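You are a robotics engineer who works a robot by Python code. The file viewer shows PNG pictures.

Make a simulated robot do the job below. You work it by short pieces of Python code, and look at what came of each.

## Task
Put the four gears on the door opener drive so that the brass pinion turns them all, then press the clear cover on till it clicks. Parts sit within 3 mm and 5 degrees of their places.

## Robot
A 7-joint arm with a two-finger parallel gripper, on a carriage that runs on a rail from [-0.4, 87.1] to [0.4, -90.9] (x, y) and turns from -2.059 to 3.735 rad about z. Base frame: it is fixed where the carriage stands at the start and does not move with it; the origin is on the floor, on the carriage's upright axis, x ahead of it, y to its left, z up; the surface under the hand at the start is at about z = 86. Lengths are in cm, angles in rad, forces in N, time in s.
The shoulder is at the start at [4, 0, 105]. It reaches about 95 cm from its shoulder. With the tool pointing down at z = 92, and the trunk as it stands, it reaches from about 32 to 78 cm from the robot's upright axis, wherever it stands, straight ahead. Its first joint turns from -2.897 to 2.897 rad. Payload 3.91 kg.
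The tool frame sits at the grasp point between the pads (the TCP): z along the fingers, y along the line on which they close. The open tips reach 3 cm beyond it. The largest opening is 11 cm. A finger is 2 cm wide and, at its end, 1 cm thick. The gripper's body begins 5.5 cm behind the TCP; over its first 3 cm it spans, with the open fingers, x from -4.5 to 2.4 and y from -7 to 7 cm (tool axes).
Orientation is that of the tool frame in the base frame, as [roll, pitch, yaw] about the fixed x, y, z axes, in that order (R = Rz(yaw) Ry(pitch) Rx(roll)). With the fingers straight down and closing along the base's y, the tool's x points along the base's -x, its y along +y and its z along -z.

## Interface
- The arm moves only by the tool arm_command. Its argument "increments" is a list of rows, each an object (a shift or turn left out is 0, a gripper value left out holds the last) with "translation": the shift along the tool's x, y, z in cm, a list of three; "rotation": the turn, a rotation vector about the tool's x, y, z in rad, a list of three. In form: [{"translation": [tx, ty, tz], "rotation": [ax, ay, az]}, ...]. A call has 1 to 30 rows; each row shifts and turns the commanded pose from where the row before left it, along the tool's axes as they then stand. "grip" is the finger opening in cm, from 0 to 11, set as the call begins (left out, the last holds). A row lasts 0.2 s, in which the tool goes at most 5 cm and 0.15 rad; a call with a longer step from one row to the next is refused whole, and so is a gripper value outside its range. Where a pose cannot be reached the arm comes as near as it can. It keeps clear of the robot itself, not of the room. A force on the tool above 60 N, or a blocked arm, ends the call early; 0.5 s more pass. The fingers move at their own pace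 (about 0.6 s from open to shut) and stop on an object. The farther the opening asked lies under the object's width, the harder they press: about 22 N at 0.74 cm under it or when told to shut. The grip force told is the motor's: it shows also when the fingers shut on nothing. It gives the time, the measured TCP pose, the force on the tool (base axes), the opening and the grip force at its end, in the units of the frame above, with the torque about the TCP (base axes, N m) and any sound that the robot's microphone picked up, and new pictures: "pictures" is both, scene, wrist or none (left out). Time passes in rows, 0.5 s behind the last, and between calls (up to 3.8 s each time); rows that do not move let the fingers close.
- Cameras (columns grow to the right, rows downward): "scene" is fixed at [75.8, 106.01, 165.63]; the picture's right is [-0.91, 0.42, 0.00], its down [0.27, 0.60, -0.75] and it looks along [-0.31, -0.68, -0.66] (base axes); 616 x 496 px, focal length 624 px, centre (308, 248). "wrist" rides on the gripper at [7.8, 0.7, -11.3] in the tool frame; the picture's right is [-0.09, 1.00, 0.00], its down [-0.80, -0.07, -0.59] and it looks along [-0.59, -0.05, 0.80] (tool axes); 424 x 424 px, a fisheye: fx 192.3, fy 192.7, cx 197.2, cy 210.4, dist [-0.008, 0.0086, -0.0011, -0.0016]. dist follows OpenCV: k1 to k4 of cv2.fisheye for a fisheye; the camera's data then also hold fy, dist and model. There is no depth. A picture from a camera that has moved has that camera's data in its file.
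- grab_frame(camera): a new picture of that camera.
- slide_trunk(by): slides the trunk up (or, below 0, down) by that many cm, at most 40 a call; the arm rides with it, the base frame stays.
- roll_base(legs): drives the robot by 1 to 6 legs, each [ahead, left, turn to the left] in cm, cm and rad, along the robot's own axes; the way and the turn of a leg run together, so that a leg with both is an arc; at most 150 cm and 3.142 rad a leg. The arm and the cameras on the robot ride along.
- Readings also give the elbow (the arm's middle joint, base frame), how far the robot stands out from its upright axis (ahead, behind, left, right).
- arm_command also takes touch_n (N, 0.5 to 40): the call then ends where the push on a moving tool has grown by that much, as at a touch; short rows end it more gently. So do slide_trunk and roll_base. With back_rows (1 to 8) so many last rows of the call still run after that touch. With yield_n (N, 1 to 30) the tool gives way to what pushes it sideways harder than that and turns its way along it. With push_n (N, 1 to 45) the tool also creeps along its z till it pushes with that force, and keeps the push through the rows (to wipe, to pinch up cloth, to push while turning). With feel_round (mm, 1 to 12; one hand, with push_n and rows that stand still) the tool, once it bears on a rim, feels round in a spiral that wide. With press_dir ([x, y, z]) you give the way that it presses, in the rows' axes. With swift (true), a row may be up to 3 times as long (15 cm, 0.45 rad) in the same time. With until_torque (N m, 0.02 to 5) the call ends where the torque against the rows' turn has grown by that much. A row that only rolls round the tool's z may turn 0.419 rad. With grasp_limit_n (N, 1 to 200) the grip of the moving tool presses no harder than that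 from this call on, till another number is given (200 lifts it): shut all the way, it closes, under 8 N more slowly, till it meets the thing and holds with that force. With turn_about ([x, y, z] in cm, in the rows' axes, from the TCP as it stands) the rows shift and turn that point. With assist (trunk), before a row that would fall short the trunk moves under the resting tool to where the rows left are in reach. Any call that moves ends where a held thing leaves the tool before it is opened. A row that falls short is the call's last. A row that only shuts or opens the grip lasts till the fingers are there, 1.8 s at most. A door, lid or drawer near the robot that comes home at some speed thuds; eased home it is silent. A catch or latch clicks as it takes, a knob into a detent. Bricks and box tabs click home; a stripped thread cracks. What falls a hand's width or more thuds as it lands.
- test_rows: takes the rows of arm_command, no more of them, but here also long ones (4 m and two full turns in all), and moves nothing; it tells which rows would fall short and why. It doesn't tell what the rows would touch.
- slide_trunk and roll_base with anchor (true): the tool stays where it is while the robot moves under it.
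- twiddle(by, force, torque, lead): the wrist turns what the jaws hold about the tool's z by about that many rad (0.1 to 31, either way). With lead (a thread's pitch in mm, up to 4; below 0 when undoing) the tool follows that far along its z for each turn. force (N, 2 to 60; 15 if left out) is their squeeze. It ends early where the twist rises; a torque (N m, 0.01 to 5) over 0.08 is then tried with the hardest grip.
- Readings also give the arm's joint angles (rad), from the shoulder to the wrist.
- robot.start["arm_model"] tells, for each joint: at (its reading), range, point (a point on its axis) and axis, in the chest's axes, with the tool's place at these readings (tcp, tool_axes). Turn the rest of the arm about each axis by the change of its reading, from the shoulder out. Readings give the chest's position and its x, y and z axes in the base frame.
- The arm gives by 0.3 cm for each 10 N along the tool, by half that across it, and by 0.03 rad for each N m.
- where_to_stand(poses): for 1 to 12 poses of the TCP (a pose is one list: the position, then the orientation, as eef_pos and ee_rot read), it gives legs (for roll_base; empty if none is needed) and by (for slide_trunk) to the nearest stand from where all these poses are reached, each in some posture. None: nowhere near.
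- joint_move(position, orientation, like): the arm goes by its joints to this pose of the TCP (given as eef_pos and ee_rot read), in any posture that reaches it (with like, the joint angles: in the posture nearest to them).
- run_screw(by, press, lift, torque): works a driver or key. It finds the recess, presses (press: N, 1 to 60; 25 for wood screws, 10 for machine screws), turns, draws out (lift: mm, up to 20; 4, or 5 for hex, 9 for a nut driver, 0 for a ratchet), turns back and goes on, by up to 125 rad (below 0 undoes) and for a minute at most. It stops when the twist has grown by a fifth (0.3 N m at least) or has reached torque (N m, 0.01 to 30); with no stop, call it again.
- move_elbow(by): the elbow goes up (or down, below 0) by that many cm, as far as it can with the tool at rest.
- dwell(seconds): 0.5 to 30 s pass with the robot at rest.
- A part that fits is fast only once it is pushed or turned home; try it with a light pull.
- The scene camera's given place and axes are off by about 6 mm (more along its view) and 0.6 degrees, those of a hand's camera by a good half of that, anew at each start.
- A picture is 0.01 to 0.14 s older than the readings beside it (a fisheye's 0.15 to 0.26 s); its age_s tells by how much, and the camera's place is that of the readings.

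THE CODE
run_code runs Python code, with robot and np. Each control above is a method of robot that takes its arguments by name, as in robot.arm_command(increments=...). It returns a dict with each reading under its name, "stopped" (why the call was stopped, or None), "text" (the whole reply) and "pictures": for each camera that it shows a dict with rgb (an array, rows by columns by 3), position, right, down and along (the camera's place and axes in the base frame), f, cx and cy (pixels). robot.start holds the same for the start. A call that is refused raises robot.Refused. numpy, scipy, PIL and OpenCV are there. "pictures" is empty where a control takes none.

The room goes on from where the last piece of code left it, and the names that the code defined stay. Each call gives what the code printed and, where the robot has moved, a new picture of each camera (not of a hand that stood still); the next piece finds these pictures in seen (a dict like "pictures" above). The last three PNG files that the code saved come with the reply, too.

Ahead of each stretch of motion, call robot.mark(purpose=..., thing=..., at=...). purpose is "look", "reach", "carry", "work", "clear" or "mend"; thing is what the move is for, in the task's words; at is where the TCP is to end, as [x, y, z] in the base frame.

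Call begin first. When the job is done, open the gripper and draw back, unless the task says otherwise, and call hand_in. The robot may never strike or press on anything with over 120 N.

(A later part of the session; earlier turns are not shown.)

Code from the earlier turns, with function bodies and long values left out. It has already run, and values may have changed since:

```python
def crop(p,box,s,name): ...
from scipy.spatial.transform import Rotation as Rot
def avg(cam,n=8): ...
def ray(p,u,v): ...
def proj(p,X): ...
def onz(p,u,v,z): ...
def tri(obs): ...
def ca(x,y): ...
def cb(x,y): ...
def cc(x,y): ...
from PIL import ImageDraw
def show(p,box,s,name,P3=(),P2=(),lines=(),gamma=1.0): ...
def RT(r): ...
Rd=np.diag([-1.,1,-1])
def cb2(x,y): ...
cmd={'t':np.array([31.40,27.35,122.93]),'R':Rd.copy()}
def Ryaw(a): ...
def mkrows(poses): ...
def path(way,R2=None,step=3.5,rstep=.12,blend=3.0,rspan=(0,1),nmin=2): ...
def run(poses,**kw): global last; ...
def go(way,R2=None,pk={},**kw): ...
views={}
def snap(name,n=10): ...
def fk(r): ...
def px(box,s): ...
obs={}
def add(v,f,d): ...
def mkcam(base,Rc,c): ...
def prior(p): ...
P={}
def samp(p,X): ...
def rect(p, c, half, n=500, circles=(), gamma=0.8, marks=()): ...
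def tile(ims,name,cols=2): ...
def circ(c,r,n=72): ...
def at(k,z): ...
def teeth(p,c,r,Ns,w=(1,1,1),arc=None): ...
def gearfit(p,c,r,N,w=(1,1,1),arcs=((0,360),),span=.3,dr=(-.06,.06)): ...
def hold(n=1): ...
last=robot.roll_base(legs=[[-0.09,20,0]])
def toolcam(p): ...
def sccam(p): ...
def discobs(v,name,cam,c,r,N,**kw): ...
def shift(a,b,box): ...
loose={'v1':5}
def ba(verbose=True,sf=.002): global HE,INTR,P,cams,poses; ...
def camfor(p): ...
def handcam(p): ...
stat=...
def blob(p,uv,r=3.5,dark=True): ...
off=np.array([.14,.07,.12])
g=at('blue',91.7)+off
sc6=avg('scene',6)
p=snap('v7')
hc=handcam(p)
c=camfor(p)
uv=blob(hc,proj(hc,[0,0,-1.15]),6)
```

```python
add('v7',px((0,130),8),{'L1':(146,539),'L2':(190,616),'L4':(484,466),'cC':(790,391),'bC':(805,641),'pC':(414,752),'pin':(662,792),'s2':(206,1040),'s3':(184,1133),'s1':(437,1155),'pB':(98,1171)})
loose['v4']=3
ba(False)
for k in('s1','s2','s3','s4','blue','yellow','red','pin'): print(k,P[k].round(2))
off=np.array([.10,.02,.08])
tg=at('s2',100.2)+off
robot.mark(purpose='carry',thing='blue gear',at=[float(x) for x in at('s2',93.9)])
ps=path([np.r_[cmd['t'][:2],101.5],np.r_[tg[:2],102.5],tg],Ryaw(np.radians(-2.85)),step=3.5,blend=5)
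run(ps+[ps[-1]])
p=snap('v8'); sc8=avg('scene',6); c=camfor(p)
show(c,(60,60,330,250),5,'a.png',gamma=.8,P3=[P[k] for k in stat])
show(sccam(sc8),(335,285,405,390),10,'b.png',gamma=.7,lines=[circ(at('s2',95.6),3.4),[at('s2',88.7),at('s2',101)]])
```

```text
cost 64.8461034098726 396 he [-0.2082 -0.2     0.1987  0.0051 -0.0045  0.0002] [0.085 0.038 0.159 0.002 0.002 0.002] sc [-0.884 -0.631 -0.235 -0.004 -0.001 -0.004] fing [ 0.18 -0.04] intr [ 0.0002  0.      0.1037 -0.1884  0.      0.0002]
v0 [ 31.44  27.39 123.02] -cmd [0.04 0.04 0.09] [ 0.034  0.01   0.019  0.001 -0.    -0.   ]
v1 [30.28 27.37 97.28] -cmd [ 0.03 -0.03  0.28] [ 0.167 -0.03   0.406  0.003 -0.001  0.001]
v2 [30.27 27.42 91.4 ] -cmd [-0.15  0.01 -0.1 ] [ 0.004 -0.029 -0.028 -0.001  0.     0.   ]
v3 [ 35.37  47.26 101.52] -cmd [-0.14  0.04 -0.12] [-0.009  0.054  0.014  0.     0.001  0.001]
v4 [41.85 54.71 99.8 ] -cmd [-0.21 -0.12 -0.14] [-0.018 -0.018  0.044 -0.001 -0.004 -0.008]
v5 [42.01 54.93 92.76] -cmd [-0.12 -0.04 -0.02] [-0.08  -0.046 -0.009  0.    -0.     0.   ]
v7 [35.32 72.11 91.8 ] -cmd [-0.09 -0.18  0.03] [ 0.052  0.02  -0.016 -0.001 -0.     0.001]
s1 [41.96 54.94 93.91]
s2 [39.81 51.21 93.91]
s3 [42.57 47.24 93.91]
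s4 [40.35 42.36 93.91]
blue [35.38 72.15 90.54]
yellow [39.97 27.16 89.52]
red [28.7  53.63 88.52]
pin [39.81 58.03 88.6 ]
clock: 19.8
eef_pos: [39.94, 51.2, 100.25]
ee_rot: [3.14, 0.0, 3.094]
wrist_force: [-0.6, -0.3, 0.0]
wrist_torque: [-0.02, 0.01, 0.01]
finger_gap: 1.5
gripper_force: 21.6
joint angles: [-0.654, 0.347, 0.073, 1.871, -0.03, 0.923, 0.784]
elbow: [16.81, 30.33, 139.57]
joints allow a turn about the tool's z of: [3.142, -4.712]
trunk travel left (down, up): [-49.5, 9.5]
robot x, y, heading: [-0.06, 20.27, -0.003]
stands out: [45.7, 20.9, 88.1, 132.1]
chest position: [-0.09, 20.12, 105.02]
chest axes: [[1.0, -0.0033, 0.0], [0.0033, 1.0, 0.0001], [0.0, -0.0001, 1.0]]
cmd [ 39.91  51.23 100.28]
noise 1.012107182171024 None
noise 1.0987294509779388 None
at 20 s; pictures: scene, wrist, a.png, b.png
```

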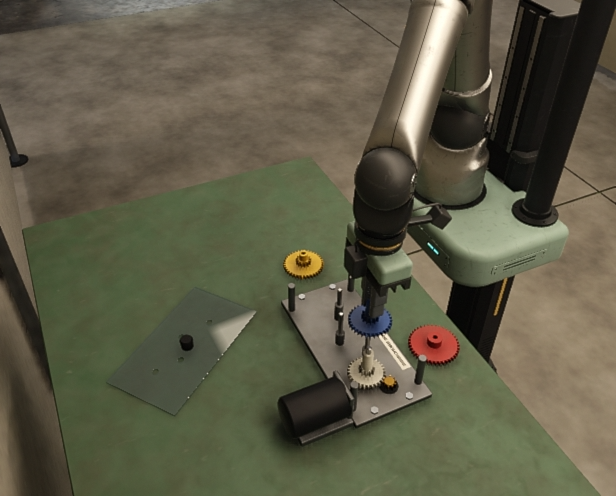

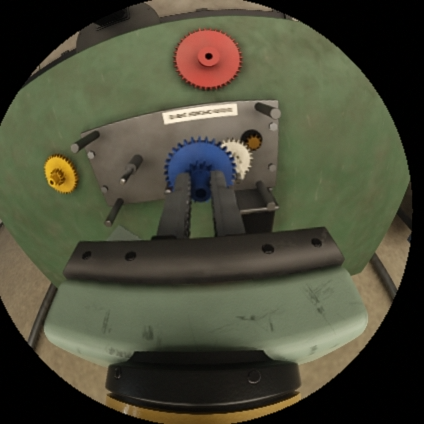

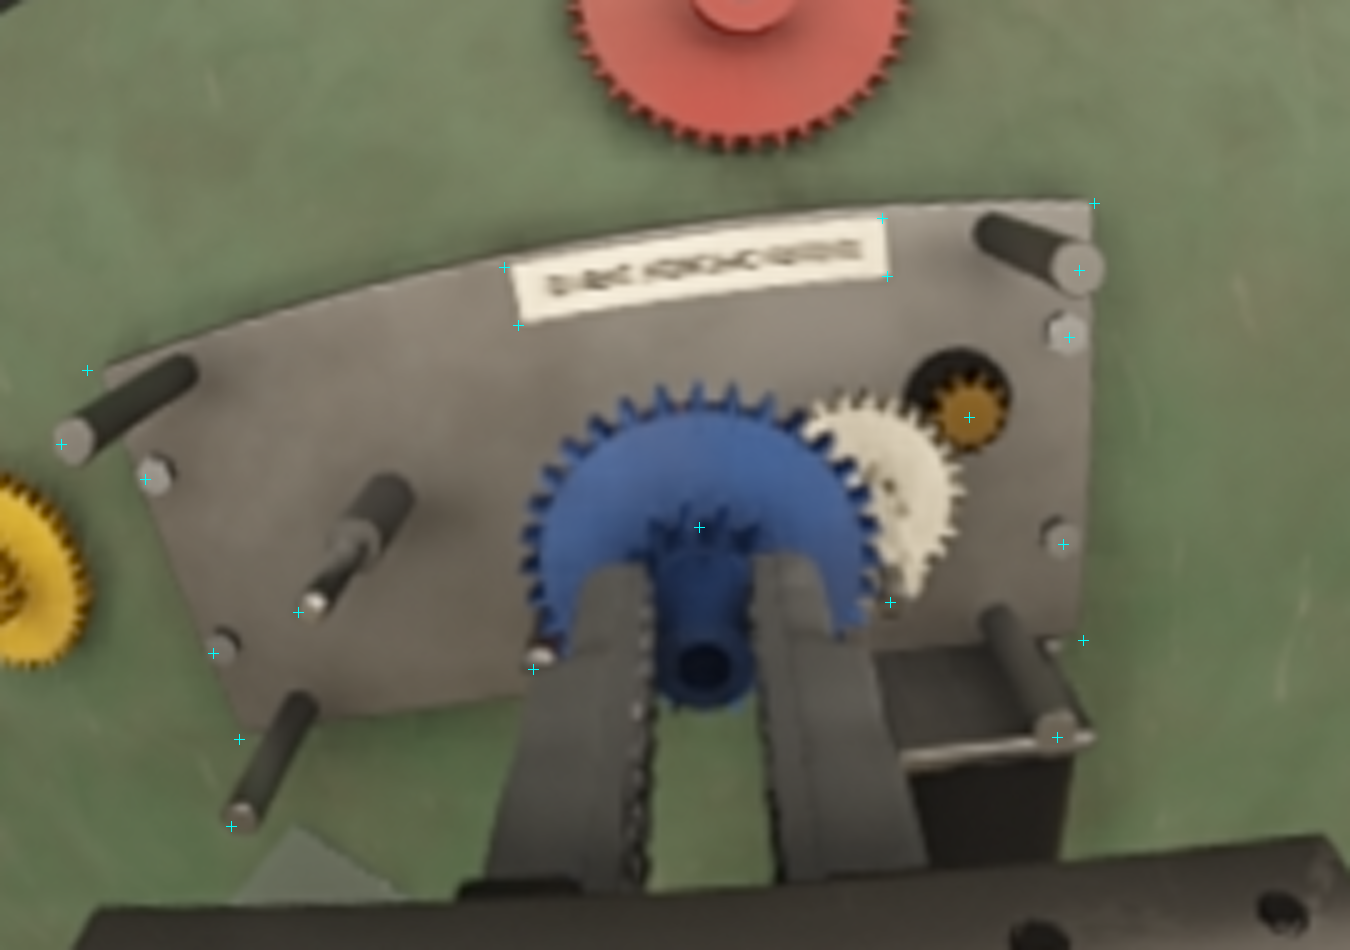

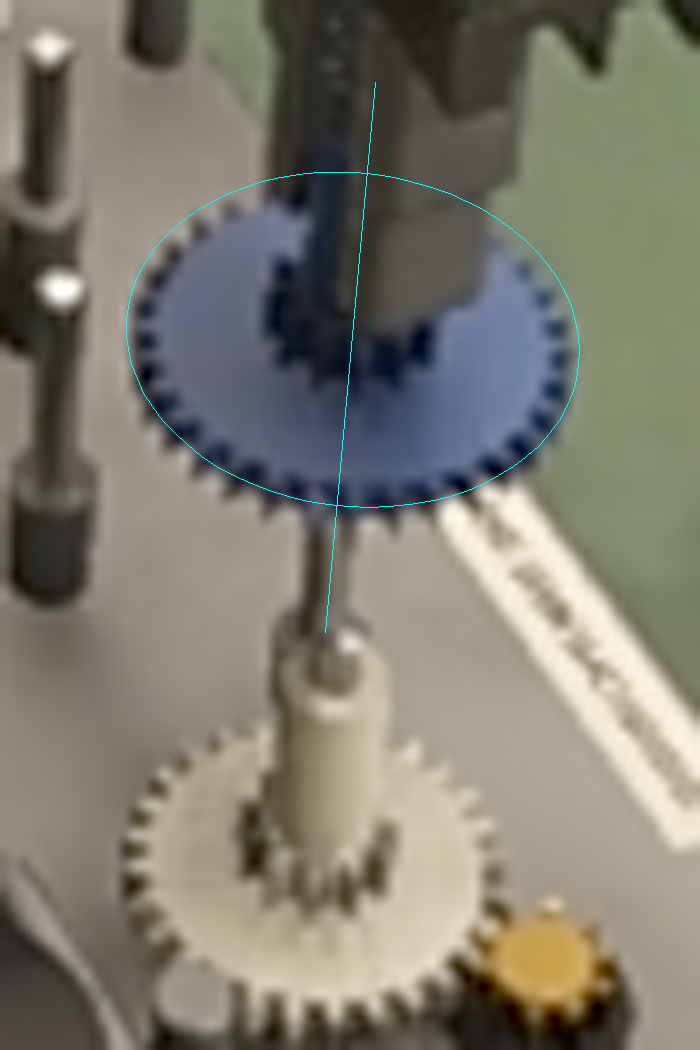

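```python
add('v8',px((60,60),5),{'L1':(511,266),'L2':(523,324),'L3':(889,275),'L4':(884,218),'pC':(1079,268),'bC':(1068,334),'bD':(1064,540),'pin':(969,414),'pD':(1055,731),'bA':(154,477),'bB':(221,650),'pB':(239,819),'pA':(73,441),'s4':(312,606),'s3':(540,660),'k2':(297,825)})
c=camfor(views['v8'])
for k,r in(('red',5.5),('yellow',2.5)):
    obs[('v8',k)]=blob(c,proj(c,P[k])+[1,0],r); print(k,obs[('v8',k)]-proj(c,P[k]))
loose['v8']=4
ba(False)
print(P['s2'],views['v8']['age_s'])
print(gearfit(cams['v8'],poses['v8'][1]-[0,0,4.68],3.12,32,w=(0,0,1),arcs=((150,280),),span=.2))
print(gearfit(handcam(views['v8']),[0,0,-4.68],3.12,32,w=(-1,0,1),arcs=((80,280),),span=.2))
print(gearfit(sccam(sc8),at('s2',95.55),3.12,32,w=(0,0,1),arcs=((-80,170),),span=.2))
print(gearfit(cams['sc'],at('blue',87.1),3.12,32,w=(0,0,1),arcs=((-80,170),),span=.2),P['blue'])
print(fk(last)[1],fk(views['v5']['r'])[1])
```

```text
red [0.51250273 0.56963133]
yellow [ 1.77966438 -0.64433563]
cost 70.23182850037229 432 he [-0.2097 -0.198   0.199   0.0052 -0.0046  0.0002] [0.085 0.038 0.159 0.002 0.002 0.002] sc [-0.862 -0.641 -0.232 -0.003 -0.001 -0.004] fing [ 0.18 -0.04] intr [ 0.0001  0.      0.1096 -0.1692  0.0001  0.0001]
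v0 [ 31.44  27.39 123.02] -cmd [0.04 0.04 0.09] [ 0.036  0.012  0.017  0.001 -0.    -0.   ]
v1 [30.28 27.37 97.28] -cmd [ 0.03 -0.03  0.28] [ 0.166 -0.029  0.41   0.003 -0.001  0.001]
v2 [30.27 27.42 91.4 ] -cmd [-0.15  0.01 -0.1 ] [ 0.003 -0.029 -0.031 -0.001  0.     0.   ]
v3 [ 35.37  47.26 101.51] -cmd [-0.14  0.04 -0.13] [-0.007  0.056  0.01   0.     0.001  0.001]
v4 [41.86 54.71 99.79] -cmd [-0.2  -0.12 -0.15] [-0.014 -0.019  0.037 -0.001 -0.004 -0.008]
v5 [42.01 54.94 92.76] -cmd [-0.12 -0.03 -0.02] [-0.082 -0.045 -0.012  0.    -0.     0.   ]
v7 [35.32 72.11 91.8 ] -cmd [-0.09 -0.18  0.03] [ 0.053  0.02  -0.023 -0.001 -0.     0.001]
v8 [ 39.85  51.12 100.58] -cmd [-0.06 -0.11  0.3 ] [-0.041 -0.083  0.325 -0.001 -0.001 -0.002]
[39.81254097 51.20877121 93.90477694] 0.215
(32, array([39.909, 51.122]), 7.2, 5.14)
(32, array([-0.133,  0.024]), 7.4, -3.01)
(32, array([39.765, 51.202]), 6.9, 4.89)
(32, array([35.401, 72.148]), 14.9, -3.17) [35.37599086 72.14585341 90.53774961]
[ 39.88319017  51.12344852 100.31417346] [41.95848577 55.01611755 92.79847747]
at 20 s; pictures: none, as the robot has not moved
```

```python
def lower(dxy,z,touch=6,step=.45):
    a=cmd['t']+[dxy[0],dxy[1],-.4]; n=int(np.ceil((a[2]-z)/step))
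    r=run([(np.r_[a[:2],zz],cmd['R']) for zz in np.linspace(a[2],z,n+1)],touch_n=touch)
    if r['stopped']: cmd['t'][2]=(r['eef_pos'][2]+fk(r)[1][2])/2
    return r
r=lower((.01,.02),93.72)
p=snap('v9'); sc9=avg('scene',6); c=camfor(p)
show(c,(100,80,330,240),6,'a.png',gamma=.7,P3=[P[k] for k in stat])
show(sccam(sc9),(335,320,410,400),12,'b.png',gamma=.7)
```

```text
clock: 23.5
eef_pos: [39.86, 51.28, 94.1]
ee_rot: [3.138, 0.002, 3.094]
wrist_force: [0.5, -0.1, 0.5]
wrist_torque: [-0.04, -0.01, 0.01]
finger_gap: 1.5
gripper_force: 21.6
joint angles: [-0.66, 0.44, 0.07, 1.927, -0.04, 0.773, 0.794]
elbow: [19.16, 32.18, 138.11]
joints allow a turn about the tool's z of: [3.142, -4.712]
trunk travel left (down, up): [-49.5, 9.5]
robot x, y, heading: [-0.06, 20.26, -0.003]
stands out: [45.8, 20.9, 88.1, 132.1]
chest position: [-0.09, 20.12, 105.01]
chest axes: [[1.0, -0.0033, 0.0], [0.0033, 1.0, 0.0], [0.0, 0.0, 1.0]]
stopped in row 15: the force on the tool changed by as much as was asked; the commanded pose now lies on the row's line, as far along as the tool got
cmd [39.92 51.25 93.72]
noise 3.726722083053189 None
noise 1.0991278013521466 None
at 24 s; pictures: scene, wrist, a.png, b.png
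```

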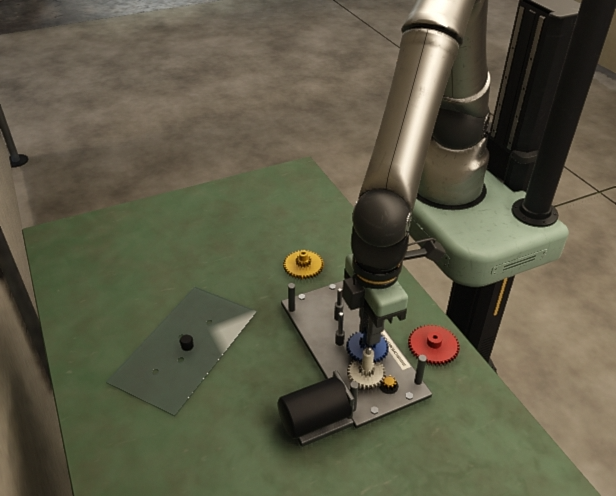

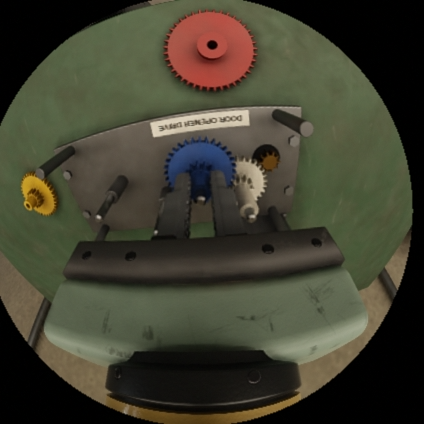

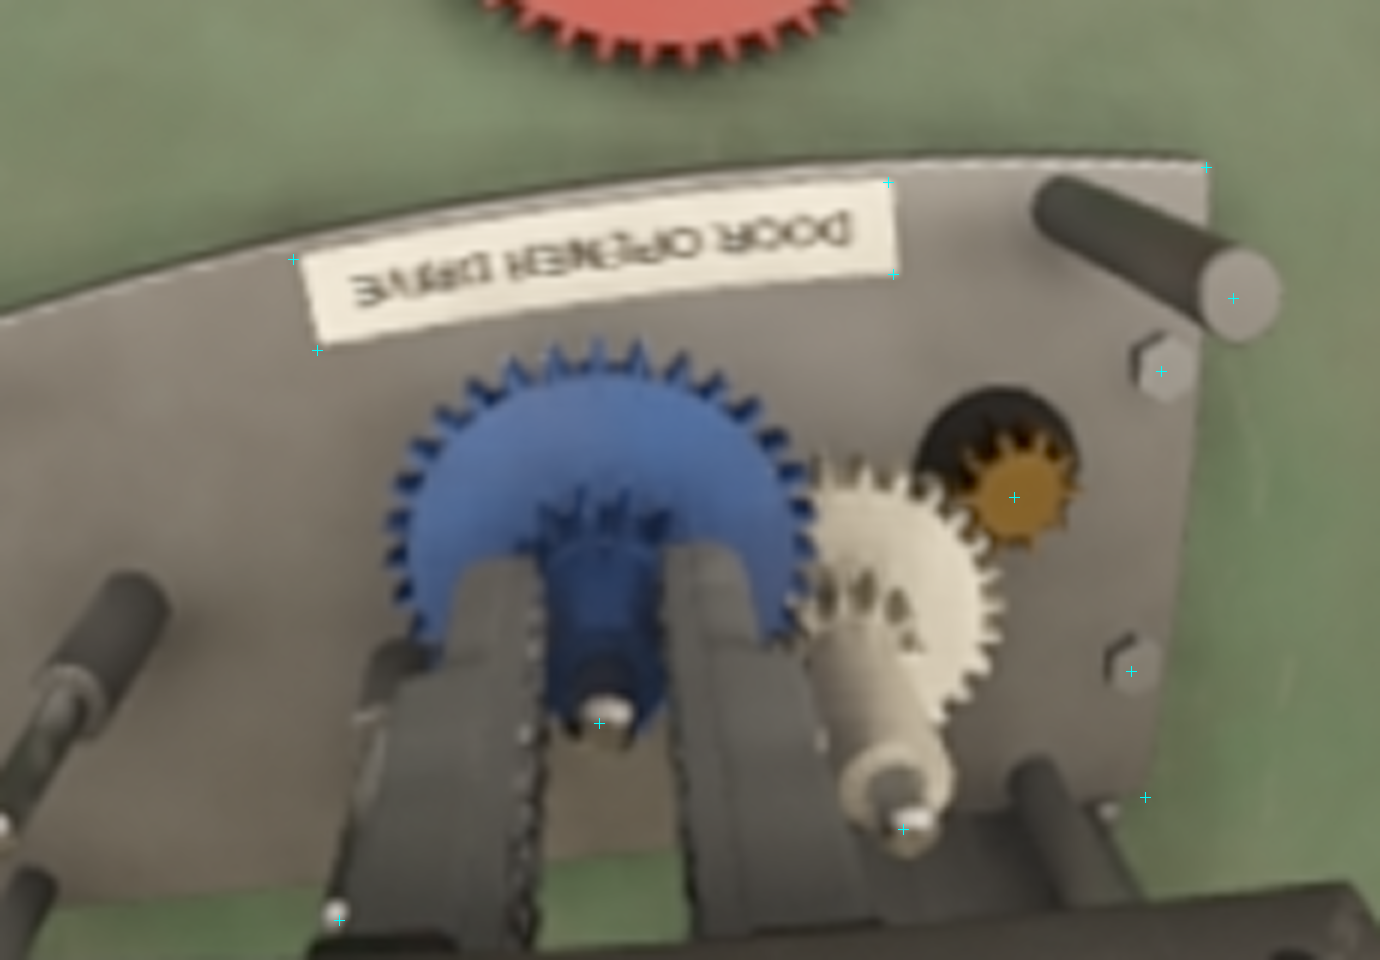

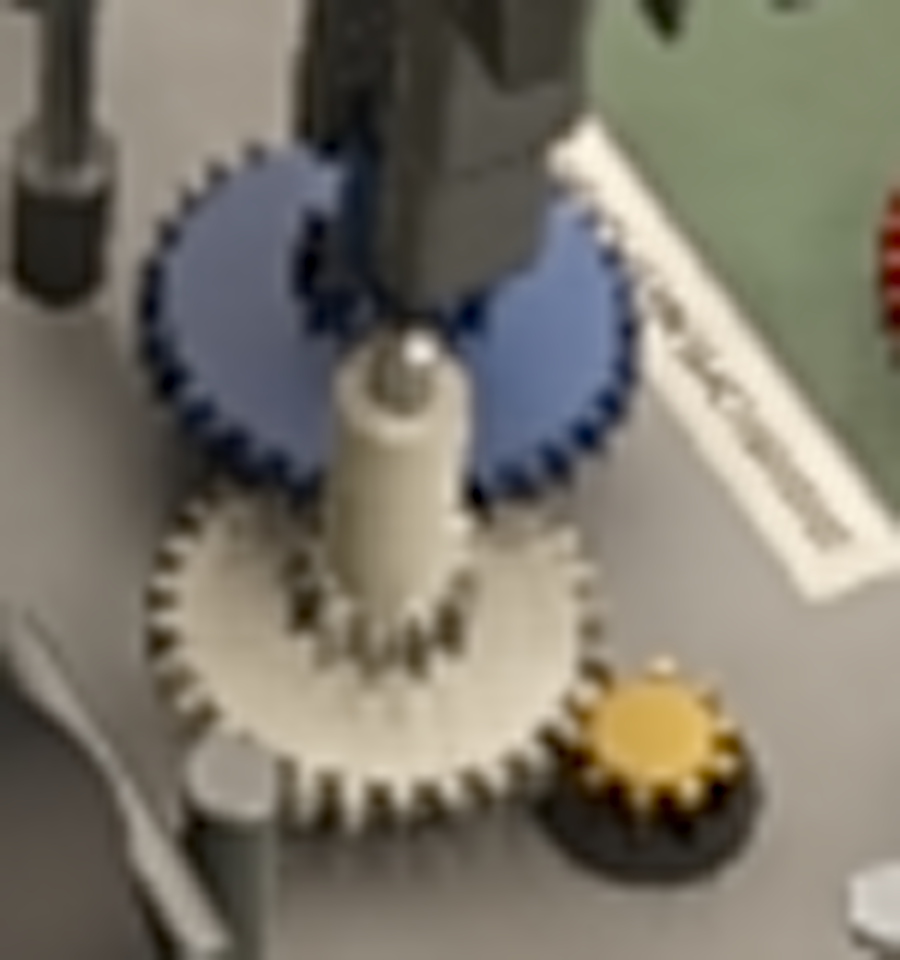

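```python
add('v9',px((100,80),6),{'L1':(298,255),'L2':(322,347),'L3':(900,272),'L4':(894,180),'pC':(1240,295),'bC':(1168,368),'bD':(1138,666),'pin':(1019,494),'s2':(604,721),'s1':(909,830)})
c=camfor(views['v9'])
for k,r in(('red',7),('yellow',2.5)):
    obs[('v9',k)]=blob(c,proj(c,P[k])+[.5,0],r); print(k,obs[('v9',k)]-proj(c,P[k]))
ba(False)
for k in('s1','s2','s3','s4','yellow','red'): print(k,P[k].round(2))
robot.mark(purpose='clear',thing='blue gear',at=[39.8,51.2,100])
run(hold(1),grip=3.0)
g=at('yellow',91.45)+[.1,.02,.03]
robot.mark(purpose='reach',thing='yellow gear',at=[float(x) for x in at('yellow',91.45)])
go([np.r_[cmd['t'][:2],100.5],np.r_[g[:2],99],g],Rd,pk=dict(step=3.5,blend=3))
p=snap('v10'); sc10=avg('scene',8); hc=handcam(p)
show(hc,(150,120,255,215),10,'a.png',gamma=.9)
show(sccam(sc10),(335,315,410,400),12,'b.png',gamma=.6)
```

```text
red [ 0.8224966 -0.5041728]
yellow [ 0.76124193 -0.07568668]
cost 74.59857060939359 456 he [-0.215  -0.1974  0.2148  0.0053 -0.0049  0.    ] [0.085 0.038 0.159 0.002 0.002 0.002] sc [-0.88  -0.601 -0.206 -0.003 -0.001 -0.003] fing [ 0.18 -0.04] intr [-0.0001  0.      0.1065 -0.1724  0.      0.0001]
v0 [ 31.44  27.4  123.02] -cmd [0.04 0.05 0.09] [ 0.035  0.02   0.018  0.001 -0.    -0.   ]
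v1 [30.28 27.38 97.29] -cmd [ 0.03 -0.02  0.29] [ 0.167 -0.018  0.414  0.003 -0.001  0.001]
v2 [30.27 27.43 91.4 ] -cmd [-0.15  0.02 -0.1 ] [ 0.002 -0.022 -0.031 -0.001  0.     0.   ]
v3 [ 35.37  47.28 101.51] -cmd [-0.14  0.06 -0.13] [-0.013  0.071  0.01   0.     0.001  0.001]
v4 [41.85 54.73 99.79] -cmd [-0.21 -0.1  -0.15] [-0.022 -0.001  0.04  -0.001 -0.003 -0.008]
v5 [42.   54.95 92.76] -cmd [-0.13 -0.02 -0.02] [-0.092 -0.026 -0.007  0.    -0.     0.   ]
v7 [35.32 72.13 91.79] -cmd [-0.1  -0.17  0.02] [ 0.044  0.033 -0.03  -0.     0.     0.001]
v8 [ 39.84  51.14 100.58] -cmd [-0.07 -0.09  0.3 ] [-0.047 -0.066  0.327 -0.001 -0.001 -0.001]
v9 [39.85 51.2  94.16] -cmd [-0.07 -0.05 -0.  ] [ 0.029 -0.066  0.001 -0.001 -0.    -0.001]
s1 [41.97 54.95 93.89]
s2 [39.81 51.22 93.89]
s3 [42.57 47.26 93.9 ]
s4 [40.37 42.41 93.89]
yellow [40.01 27.17 89.49]
red [28.7  53.64 88.51]
clock: 24.1
eef_pos: [39.79, 51.27, 94.19]
ee_rot: [3.139, 0.002, 3.087]
wrist_force: [0.3, 0.1, 0.7]
mean force: [0.46, 0.13, -0.09]
wrist_torque: [0.0, 0.01, 0.0]
finger_gap: 3.0
gripper_force: 0.1
joint angles: [-0.663, 0.44, 0.068, 1.929, -0.04, 0.771, 0.805]
elbow: [18.93, 32.31, 137.93]
joints allow a turn about the tool's z of: [3.142, -4.712]
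trunk travel left (down, up): [-49.5, 9.5]
robot x, y, heading: [-0.06, 20.26, -0.003]
stands out: [45.7, 20.9, 88.1, 132.1]
chest position: [-0.09, 20.12, 105.02]
chest axes: [[1.0, -0.0033, 0.0], [0.0033, 1.0, 0.0], [0.0, 0.0, 1.0]]
cmd [39.92 51.25 94.17]
clock: 27.2
eef_pos: [39.79, 27.38, 91.19]
ee_rot: [-3.142, -0.002, -3.141]
wrist_force: [0.3, -0.4, -0.6]
wrist_torque: [-0.01, 0.04, 0.02]
finger_gap: 3.0
gripper_force: 0.0
joint angles: [-0.262, 0.29, -0.065, 2.295, 0.031, 0.56, 0.171]
elbow: [17.87, 23.87, 140.29]
joints allow a turn about the tool's z of: [3.84, -4.189]
trunk travel left (down, up): [-49.5, 9.5]
robot x, y, heading: [-0.06, 20.26, -0.003]
stands out: [45.2, 20.9, 88.1, 132.1]
chest position: [-0.09, 20.12, 105.02]
chest axes: [[1.0, -0.0033, 0.0], [0.0033, 1.0, 0.0], [0.0, 0.0, 1.0]]
cmd [40.11 27.19 91.48]
noise 5.817884248324592 None
noise 1.1034224865991986 None
at 27 s; pictures: scene, wrist, a.png, b.png
```

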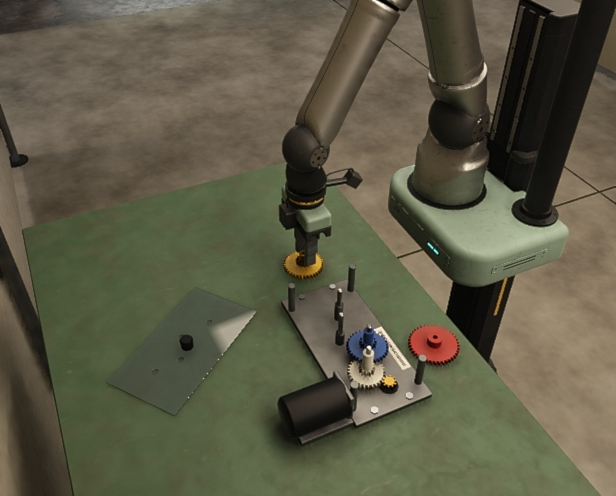

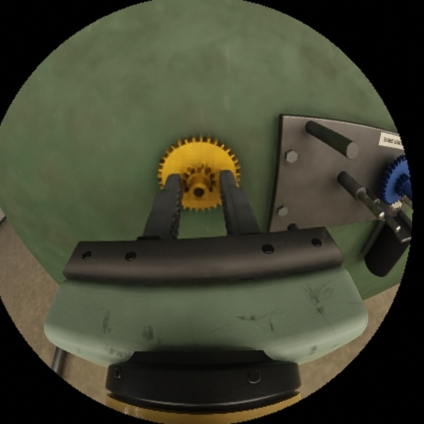

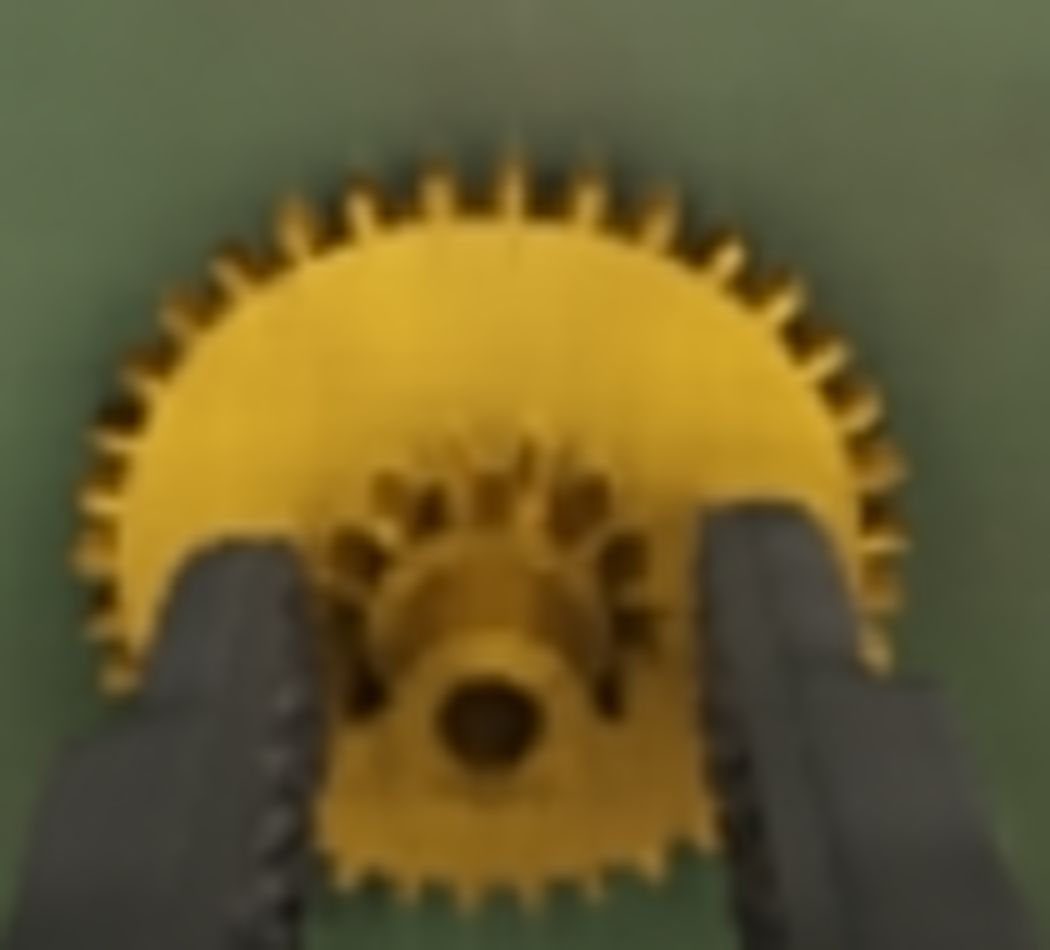

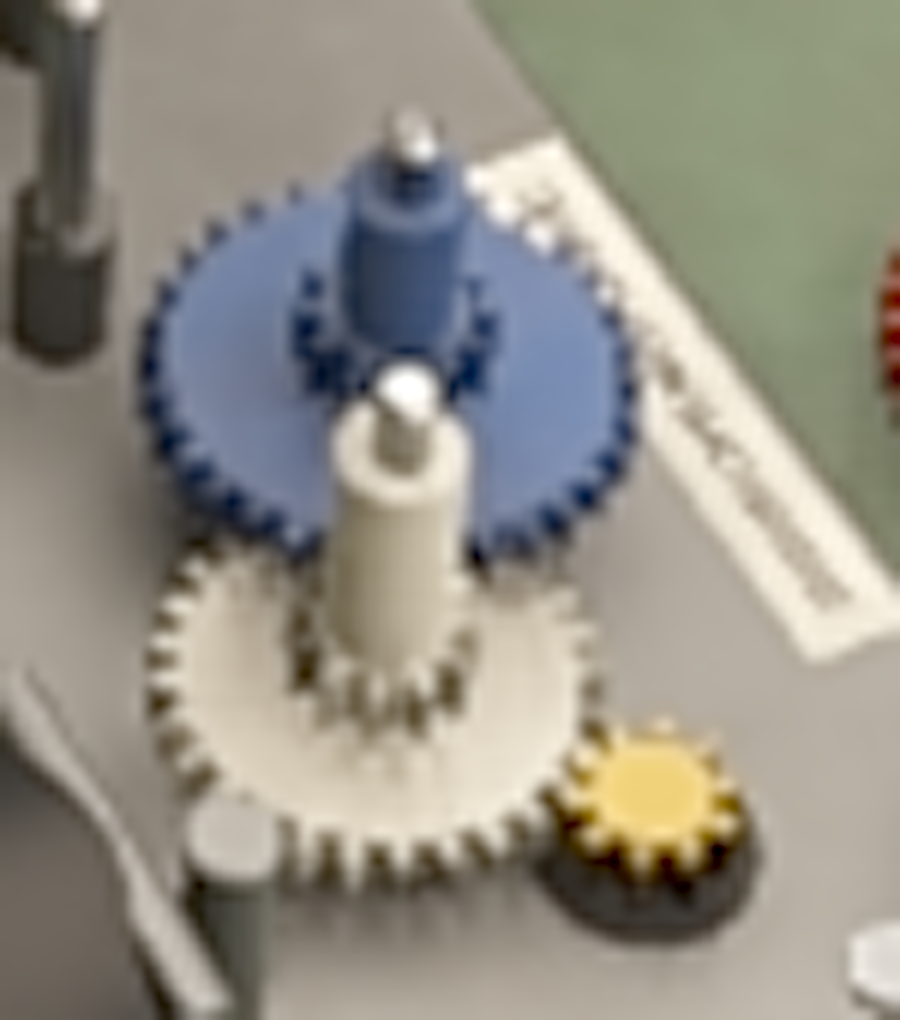

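```python
print(fk(last)[1],prior(views['v10'])[1])
for k in('v5','v7','v8','v9','v10'):
    p=views[k]; R,t=fk(p['r']); print(k,(t-p['cmd_t']).round(2),(prior(p)[1]-p['cmd_t']).round(2),Rot.from_matrix(R@p['cmd_R'].T).as_rotvec().round(4))
c=camfor(views['v10'])
show(c,(265,105,415,250),7,'a.png',gamma=.7,P3=[P[k] for k in stat])
hc=handcam(views['v10'])
for z in(-4.1,-4.4): print(gearfit(hc,[0.1,-0.1,z],3.52,36,w=(1,0,0),arcs=((80,280),),span=.25))
uv=blob(hc,px((150,120),10)(489,722),6.5); print(uv,onz(hc,*uv,-1.7),onz(hc,*uv,-2.0))
obs[('v10','yellow')]=uv
show(views['v6'],(180,150,225,200),20,'b.png',gamma=.5)
```

```text
[39.84744574 27.34323445 91.29936097] [39.76729375 27.37189534 91.23737099]
v5 [-0.17  0.05  0.02] [-0.04  0.01 -0.01] [ 0.0024  0.0021 -0.0007]
v7 [-0.09 -0.15  0.08] [-0.14 -0.2   0.05] [ 0.0016 -0.0016 -0.0065]
v8 [-0.03 -0.11  0.03] [-0.02 -0.02 -0.02] [ 0.0018 -0.0006  0.0032]
v9 [-0.11  0.02  0.07] [-0.1   0.01 -0.  ] [ 0.0033 -0.001   0.0044]
v10 [-0.26  0.15 -0.18] [-0.34  0.18 -0.24] [-0.0026  0.0022 -0.0008]
(36, array([ 0.134, -0.113]), 18.7, 2.22)
(36, array([ 0.268, -0.133]), 18.3, 2.11)
[198.67529709 191.79554848] [ 0.17209952 -0.12057475 -1.7       ] [ 0.35439387 -0.13516276 -2.        ]
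at 27 s; pictures: a.png, b.png
```

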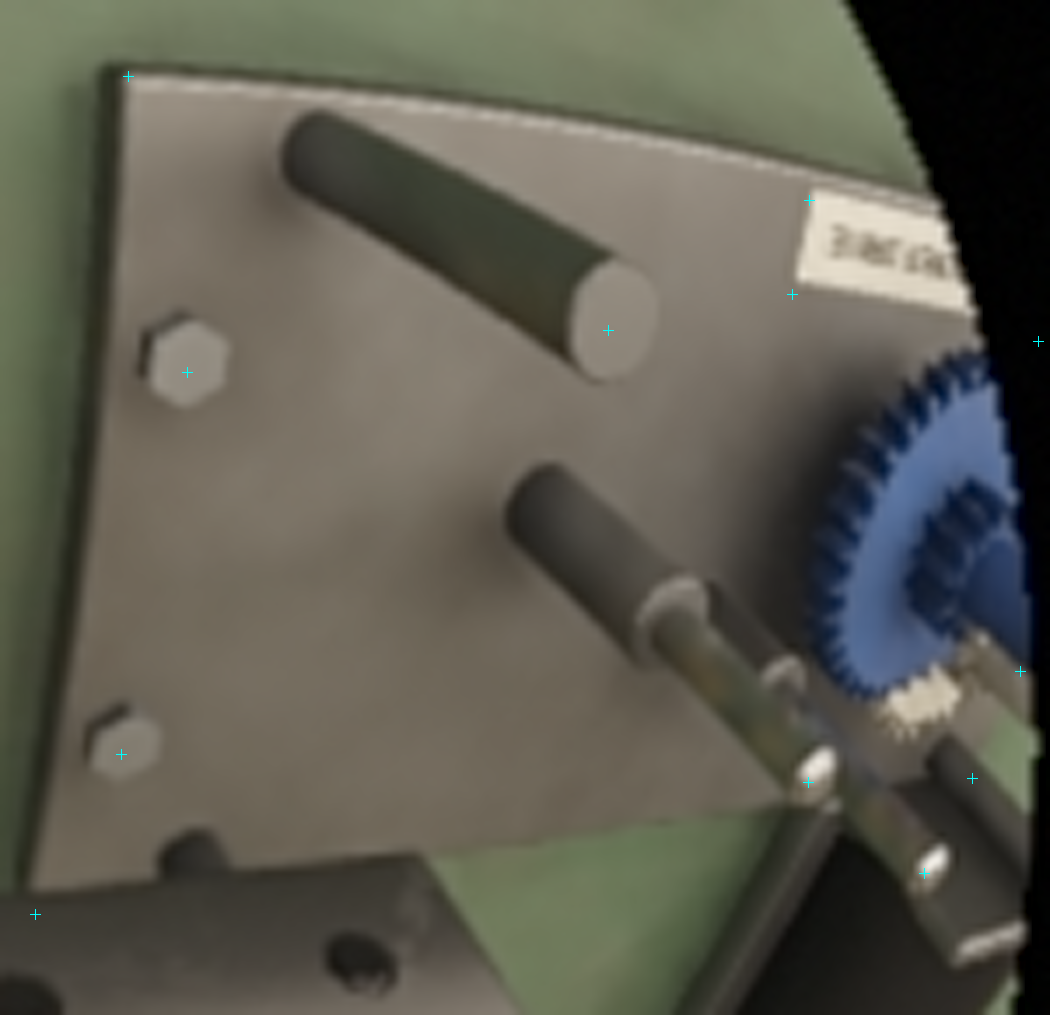

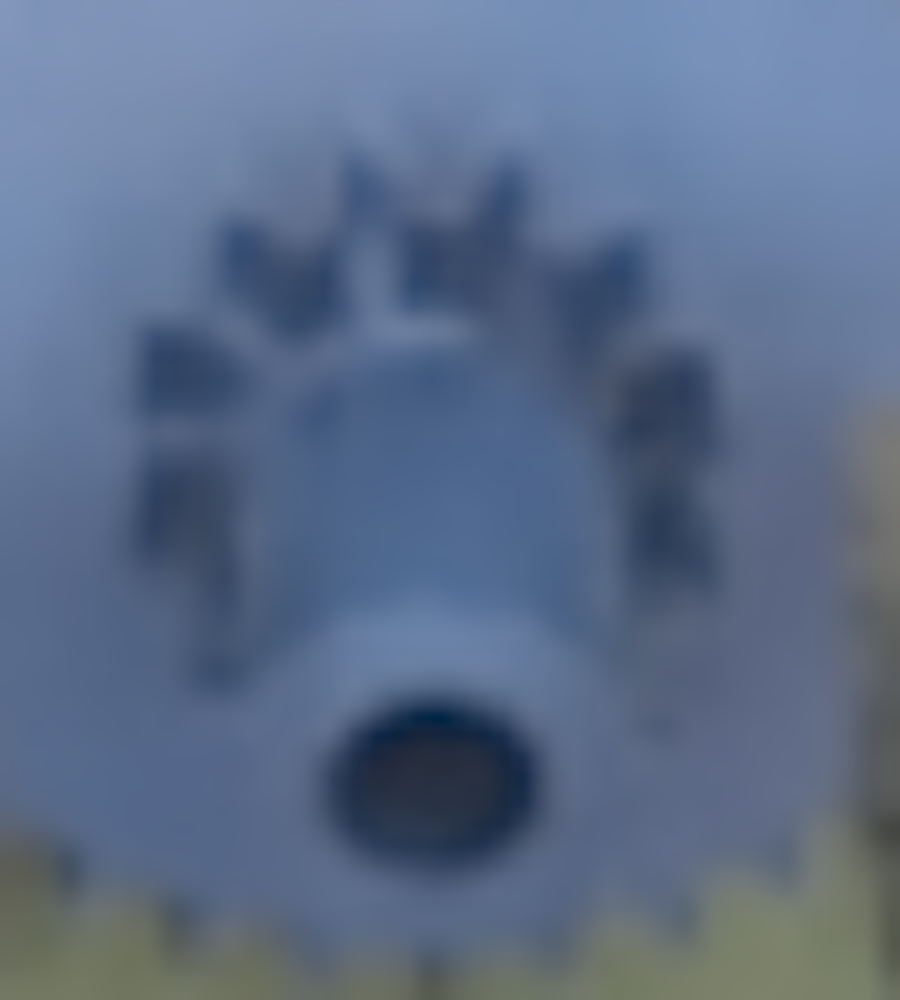

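```python
add('v10',px((265,105),7),{'L1':(813,188),'L2':(794,281),'pA':(613,320),'bA':(189,365),'bB':(126,748),'cA':(126,77),'s4':(814,772),'s3':(931,863)})
loose['v10']=5
ba(False)
print(P['yellow'],P['yellow']-poses['v10'][1],P['s3'],P['s4'])
def spokes(im,half,N,ph,r0,r1):
    d=ImageDraw.Draw(im); n=im.width; s=n/2/half
    for k in range(N):
        a=np.radians(ph+360/N*k); d.line([n/2+r0*s*np.sin(a),n/2+r0*s*np.cos(a),n/2+r1*s*np.sin(a),n/2+r1*s*np.cos(a)],fill=(255,0,0))
    return im
h6=handcam(views['v6']); cb6=onz(h6,201.42,188.43,-1.7); print(cb6)
for q in((372,265),(240,325),(165,435)):
    X=onz(h6,*px((180,150),20)(*q),-4.05)-cb6; print(np.hypot(*X[:2]).round(2),np.degrees(np.arctan2(X[1],X[0]))%360)
cy=at('yellow',88.15)
for N in(12,13,14): print(gearfit(cams['v10'],cy,1.25,N,w=(1,0,0),arcs=((50,310),),span=0),gearfit(cams['v10'],cy,1.25,N,w=(1,0,0),arcs=((50,310),),span=.06))
print(gearfit(h6,np.r_[cb6[:2],-4.05],1.15,12,w=(0,0,1),arcs=((70,290),),span=0))
gy=gearfit(cams['v10'],cy,1.25,13,w=(1,0,0),arcs=((50,310),),span=0)
print(gearfit(cams['v10'],at('yellow',87.1),3.52,36,w=(1,0,0),arcs=((80,280),),span=.2))
print('blue now',gearfit(sccam(sc10),at('s2',89.4),3.12,32,w=(0,0,1),arcs=((-80,40),(85,170)),span=.1))
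tile([spokes(rect(h6,np.r_[cb6[:2],-4.05],2,600,circles=[.8],gamma=.55),2,12,8,1.0,1.4),spokes(rect(cams['v10'],cy,2,600,circles=[.8]),2,13,gy[3],1.1,1.5),
spokes(rect(sccam(sc10),at('s2',90.45),2,600,circles=[.8],gamma=.55),2,12,5,1.0,1.4),spokes(rect(cams['sc'],cy,2,600,circles=[.8]),2,13,gy[3],1.1,1.5)],'a.png')
```

```text
cost 77.04813470728028 474 he [-0.2131 -0.1968  0.2152  0.0054 -0.005   0.0001] [0.085 0.038 0.159 0.002 0.002 0.002] sc [-0.883 -0.611 -0.203 -0.003 -0.001 -0.003] fing [ 0.18 -0.04] intr [ 0.      0.      0.0884 -0.1729  0.0001  0.0001]
v0 [ 31.44  27.4  123.01] -cmd [0.04 0.05 0.08] [ 0.033  0.022  0.016  0.001 -0.    -0.   ]
v1 [30.29 27.39 97.28] -cmd [ 0.04 -0.01  0.28] [ 0.174 -0.013  0.41   0.003 -0.001  0.002]
v2 [30.27 27.43 91.4 ] -cmd [-0.15  0.02 -0.1 ] [ 0.004 -0.024 -0.029 -0.001  0.     0.   ]
v3 [ 35.37  47.28 101.51] -cmd [-0.14  0.06 -0.13] [-0.012  0.071  0.009  0.     0.001  0.001]
v4 [41.85 54.73 99.8 ] -cmd [-0.21 -0.1  -0.14] [-0.023 -0.001  0.04  -0.001 -0.003 -0.008]
v5 [42.   54.95 92.76] -cmd [-0.13 -0.02 -0.02] [-0.092 -0.027 -0.007  0.    -0.     0.   ]
v7 [35.32 72.13 91.79] -cmd [-0.1  -0.17  0.02] [ 0.044  0.035 -0.03  -0.     0.     0.001]
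v8 [ 39.84  51.14 100.58] -cmd [-0.07 -0.09  0.3 ] [-0.047 -0.066  0.327 -0.    -0.001 -0.001]
v9 [39.85 51.19 94.16] -cmd [-0.07 -0.05 -0.  ] [ 0.028 -0.067  0.    -0.001 -0.    -0.001]
v10 [39.79 27.33 91.25] -cmd [-0.31  0.13 -0.23] [ 0.027 -0.044  0.009  0.001 -0.002 -0.008]
[40.0036566  27.19270679 89.49428967] [ 0.20903815 -0.13555725 -1.75230232] [42.56964973 47.25845541 93.89437435] [40.37117032 42.40987966 93.88649684]
[-0.11318255  0.11568047 -1.7       ]
1.18 187.59615382176892
1.2 218.13097622040274
1.21 247.89745724250847
(12, array([40.004, 27.193]), 6.4, 7.55) (12, array([39.877, 27.238]), 9.5, 8.71)
(13, array([40.004, 27.193]), 7.3, -6.95) (13, array([39.974, 27.307]), 7.5, -2.59)
(14, array([40.004, 27.193]), 5.5, 5.45) (14, array([40.041, 27.068]), 6.8, 0.9)
(12, array([-0.113,  0.116]), 3.8, 7.65)
(36, array([39.945, 27.2  ]), 18.8, 1.66)
blue now (32, array([39.789, 51.191]), 5.8, 4.5)
at 27 s; pictures: a.png
```

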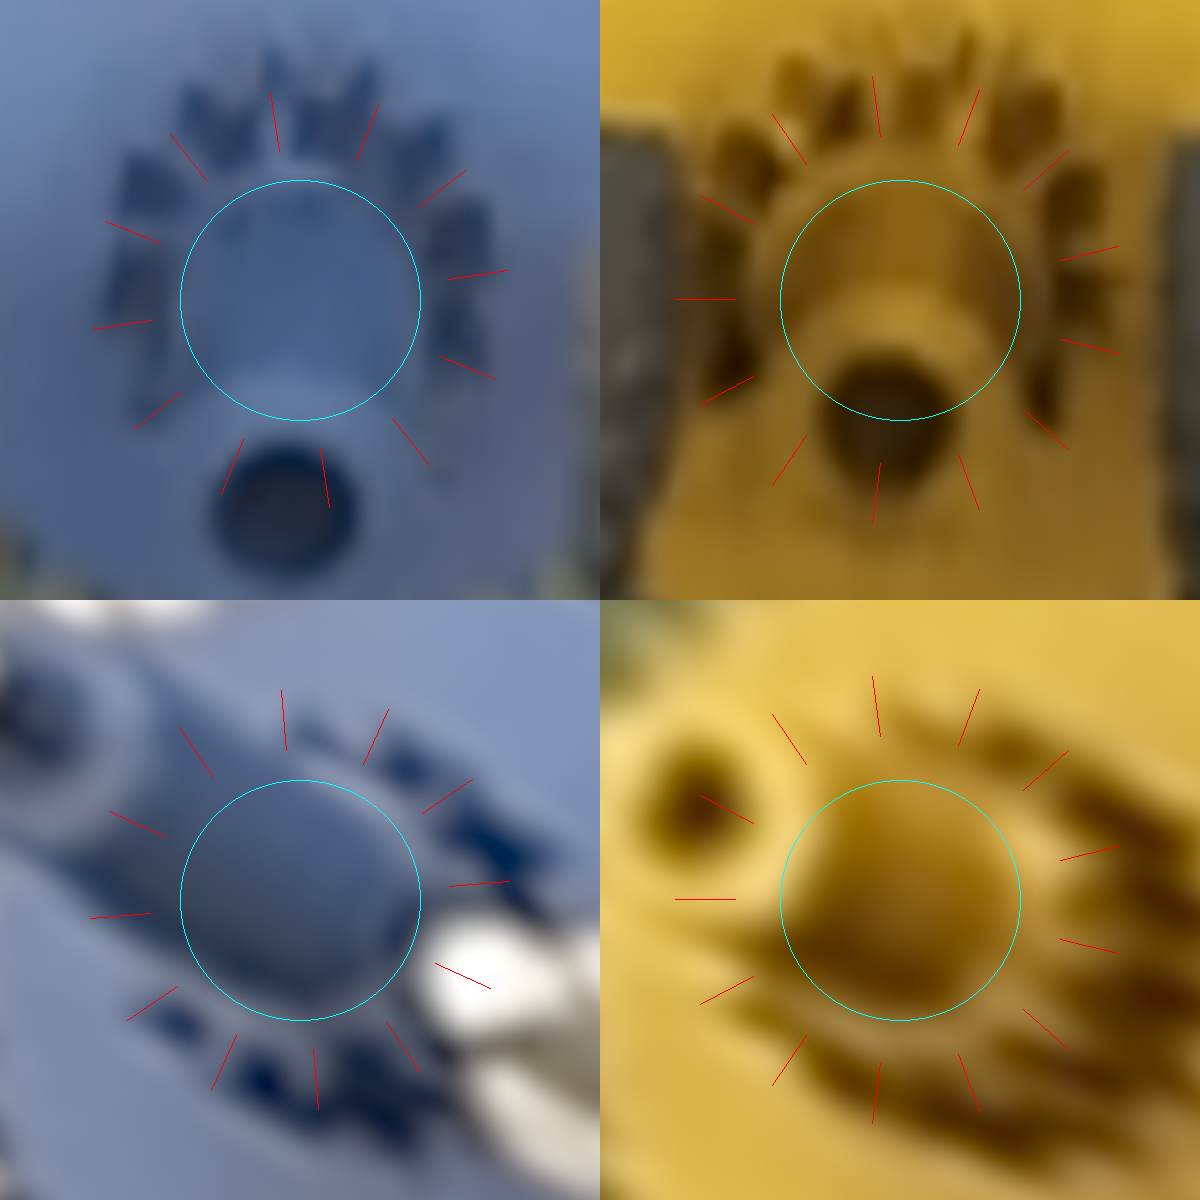

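```python
run([(cmd['t']+[.17,-.12,.15],cmd['R'])])
run(hold(1),grip=0)
p=snap('v11'); hc=handcam(p); c=camfor(p)
print(fk(last)[1],prior(p)[1])
uv=blob(hc,proj(hc,[0,0,-1.9]),6.5); print(uv,onz(hc,*uv,-1.9))
print(gearfit(hc,[0,0,-4.3],3.52,36,w=(1,0,0),arcs=((80,280),),span=.25))
show(hc,(150,120,255,215),10,'a.png',gamma=.9,P2=[uv])
```

```text
clock: 27.6
eef_pos: [40.07, 26.95, 91.38]
ee_rot: [-3.142, -0.002, -3.141]
wrist_force: [-0.1, -0.1, -0.2]
wrist_torque: [0.01, 0.0, -0.02]
finger_gap: 3.0
gripper_force: 0.1
joint angles: [-0.257, 0.288, -0.066, 2.288, 0.031, 0.569, 0.162]
elbow: [18.05, 23.22, 140.38]
joints allow a turn about the tool's z of: [3.84, -4.189]
trunk travel left (down, up): [-49.5, 9.5]
robot x, y, heading: [-0.06, 20.26, -0.003]
stands out: [45.4, 20.9, 88.1, 132.1]
chest position: [-0.09, 20.12, 105.02]
chest axes: [[1.0, -0.0034, 0.0], [0.0034, 1.0, 0.0001], [0.0, -0.0001, 1.0]]
cmd [40.28 27.07 91.63]
clock: 28.2
eef_pos: [40.07, 26.96, 91.43]
ee_rot: [-3.142, -0.002, -3.141]
wrist_force: [-0.1, 0.4, -0.4]
mean force: [0.23, -0.13, -0.19]
wrist_torque: [-0.03, -0.02, -0.01]
finger_gap: 1.42
gripper_force: 21.5
joint angles: [-0.257, 0.288, -0.066, 2.288, 0.031, 0.569, 0.162]
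elbow: [17.86, 23.08, 140.44]
joints allow a turn about the tool's z of: [3.84, -4.189]
trunk travel left (down, up): [-49.5, 9.5]
robot x, y, heading: [-0.06, 20.26, -0.003]
stands out: [45.4, 20.9, 88.1, 132.1]
chest position: [-0.09, 20.12, 105.02]
chest axes: [[1.0, -0.0034, 0.0], [0.0034, 1.0, 0.0], [0.0, 0.0, 1.0]]
cmd [40.28 27.07 91.63]
noise 5.058046820851723 None
[40.07185552 27.16561728 91.53006143] [40.03327277 27.03437108 91.4972478 ]
[200.43572112 187.74453974] [-0.06440276  0.0377216  -1.9       ]
(36, array([-0.092,  0.028]), 22.0, 1.78)
at 28 s; pictures: scene, wrist, a.png
```

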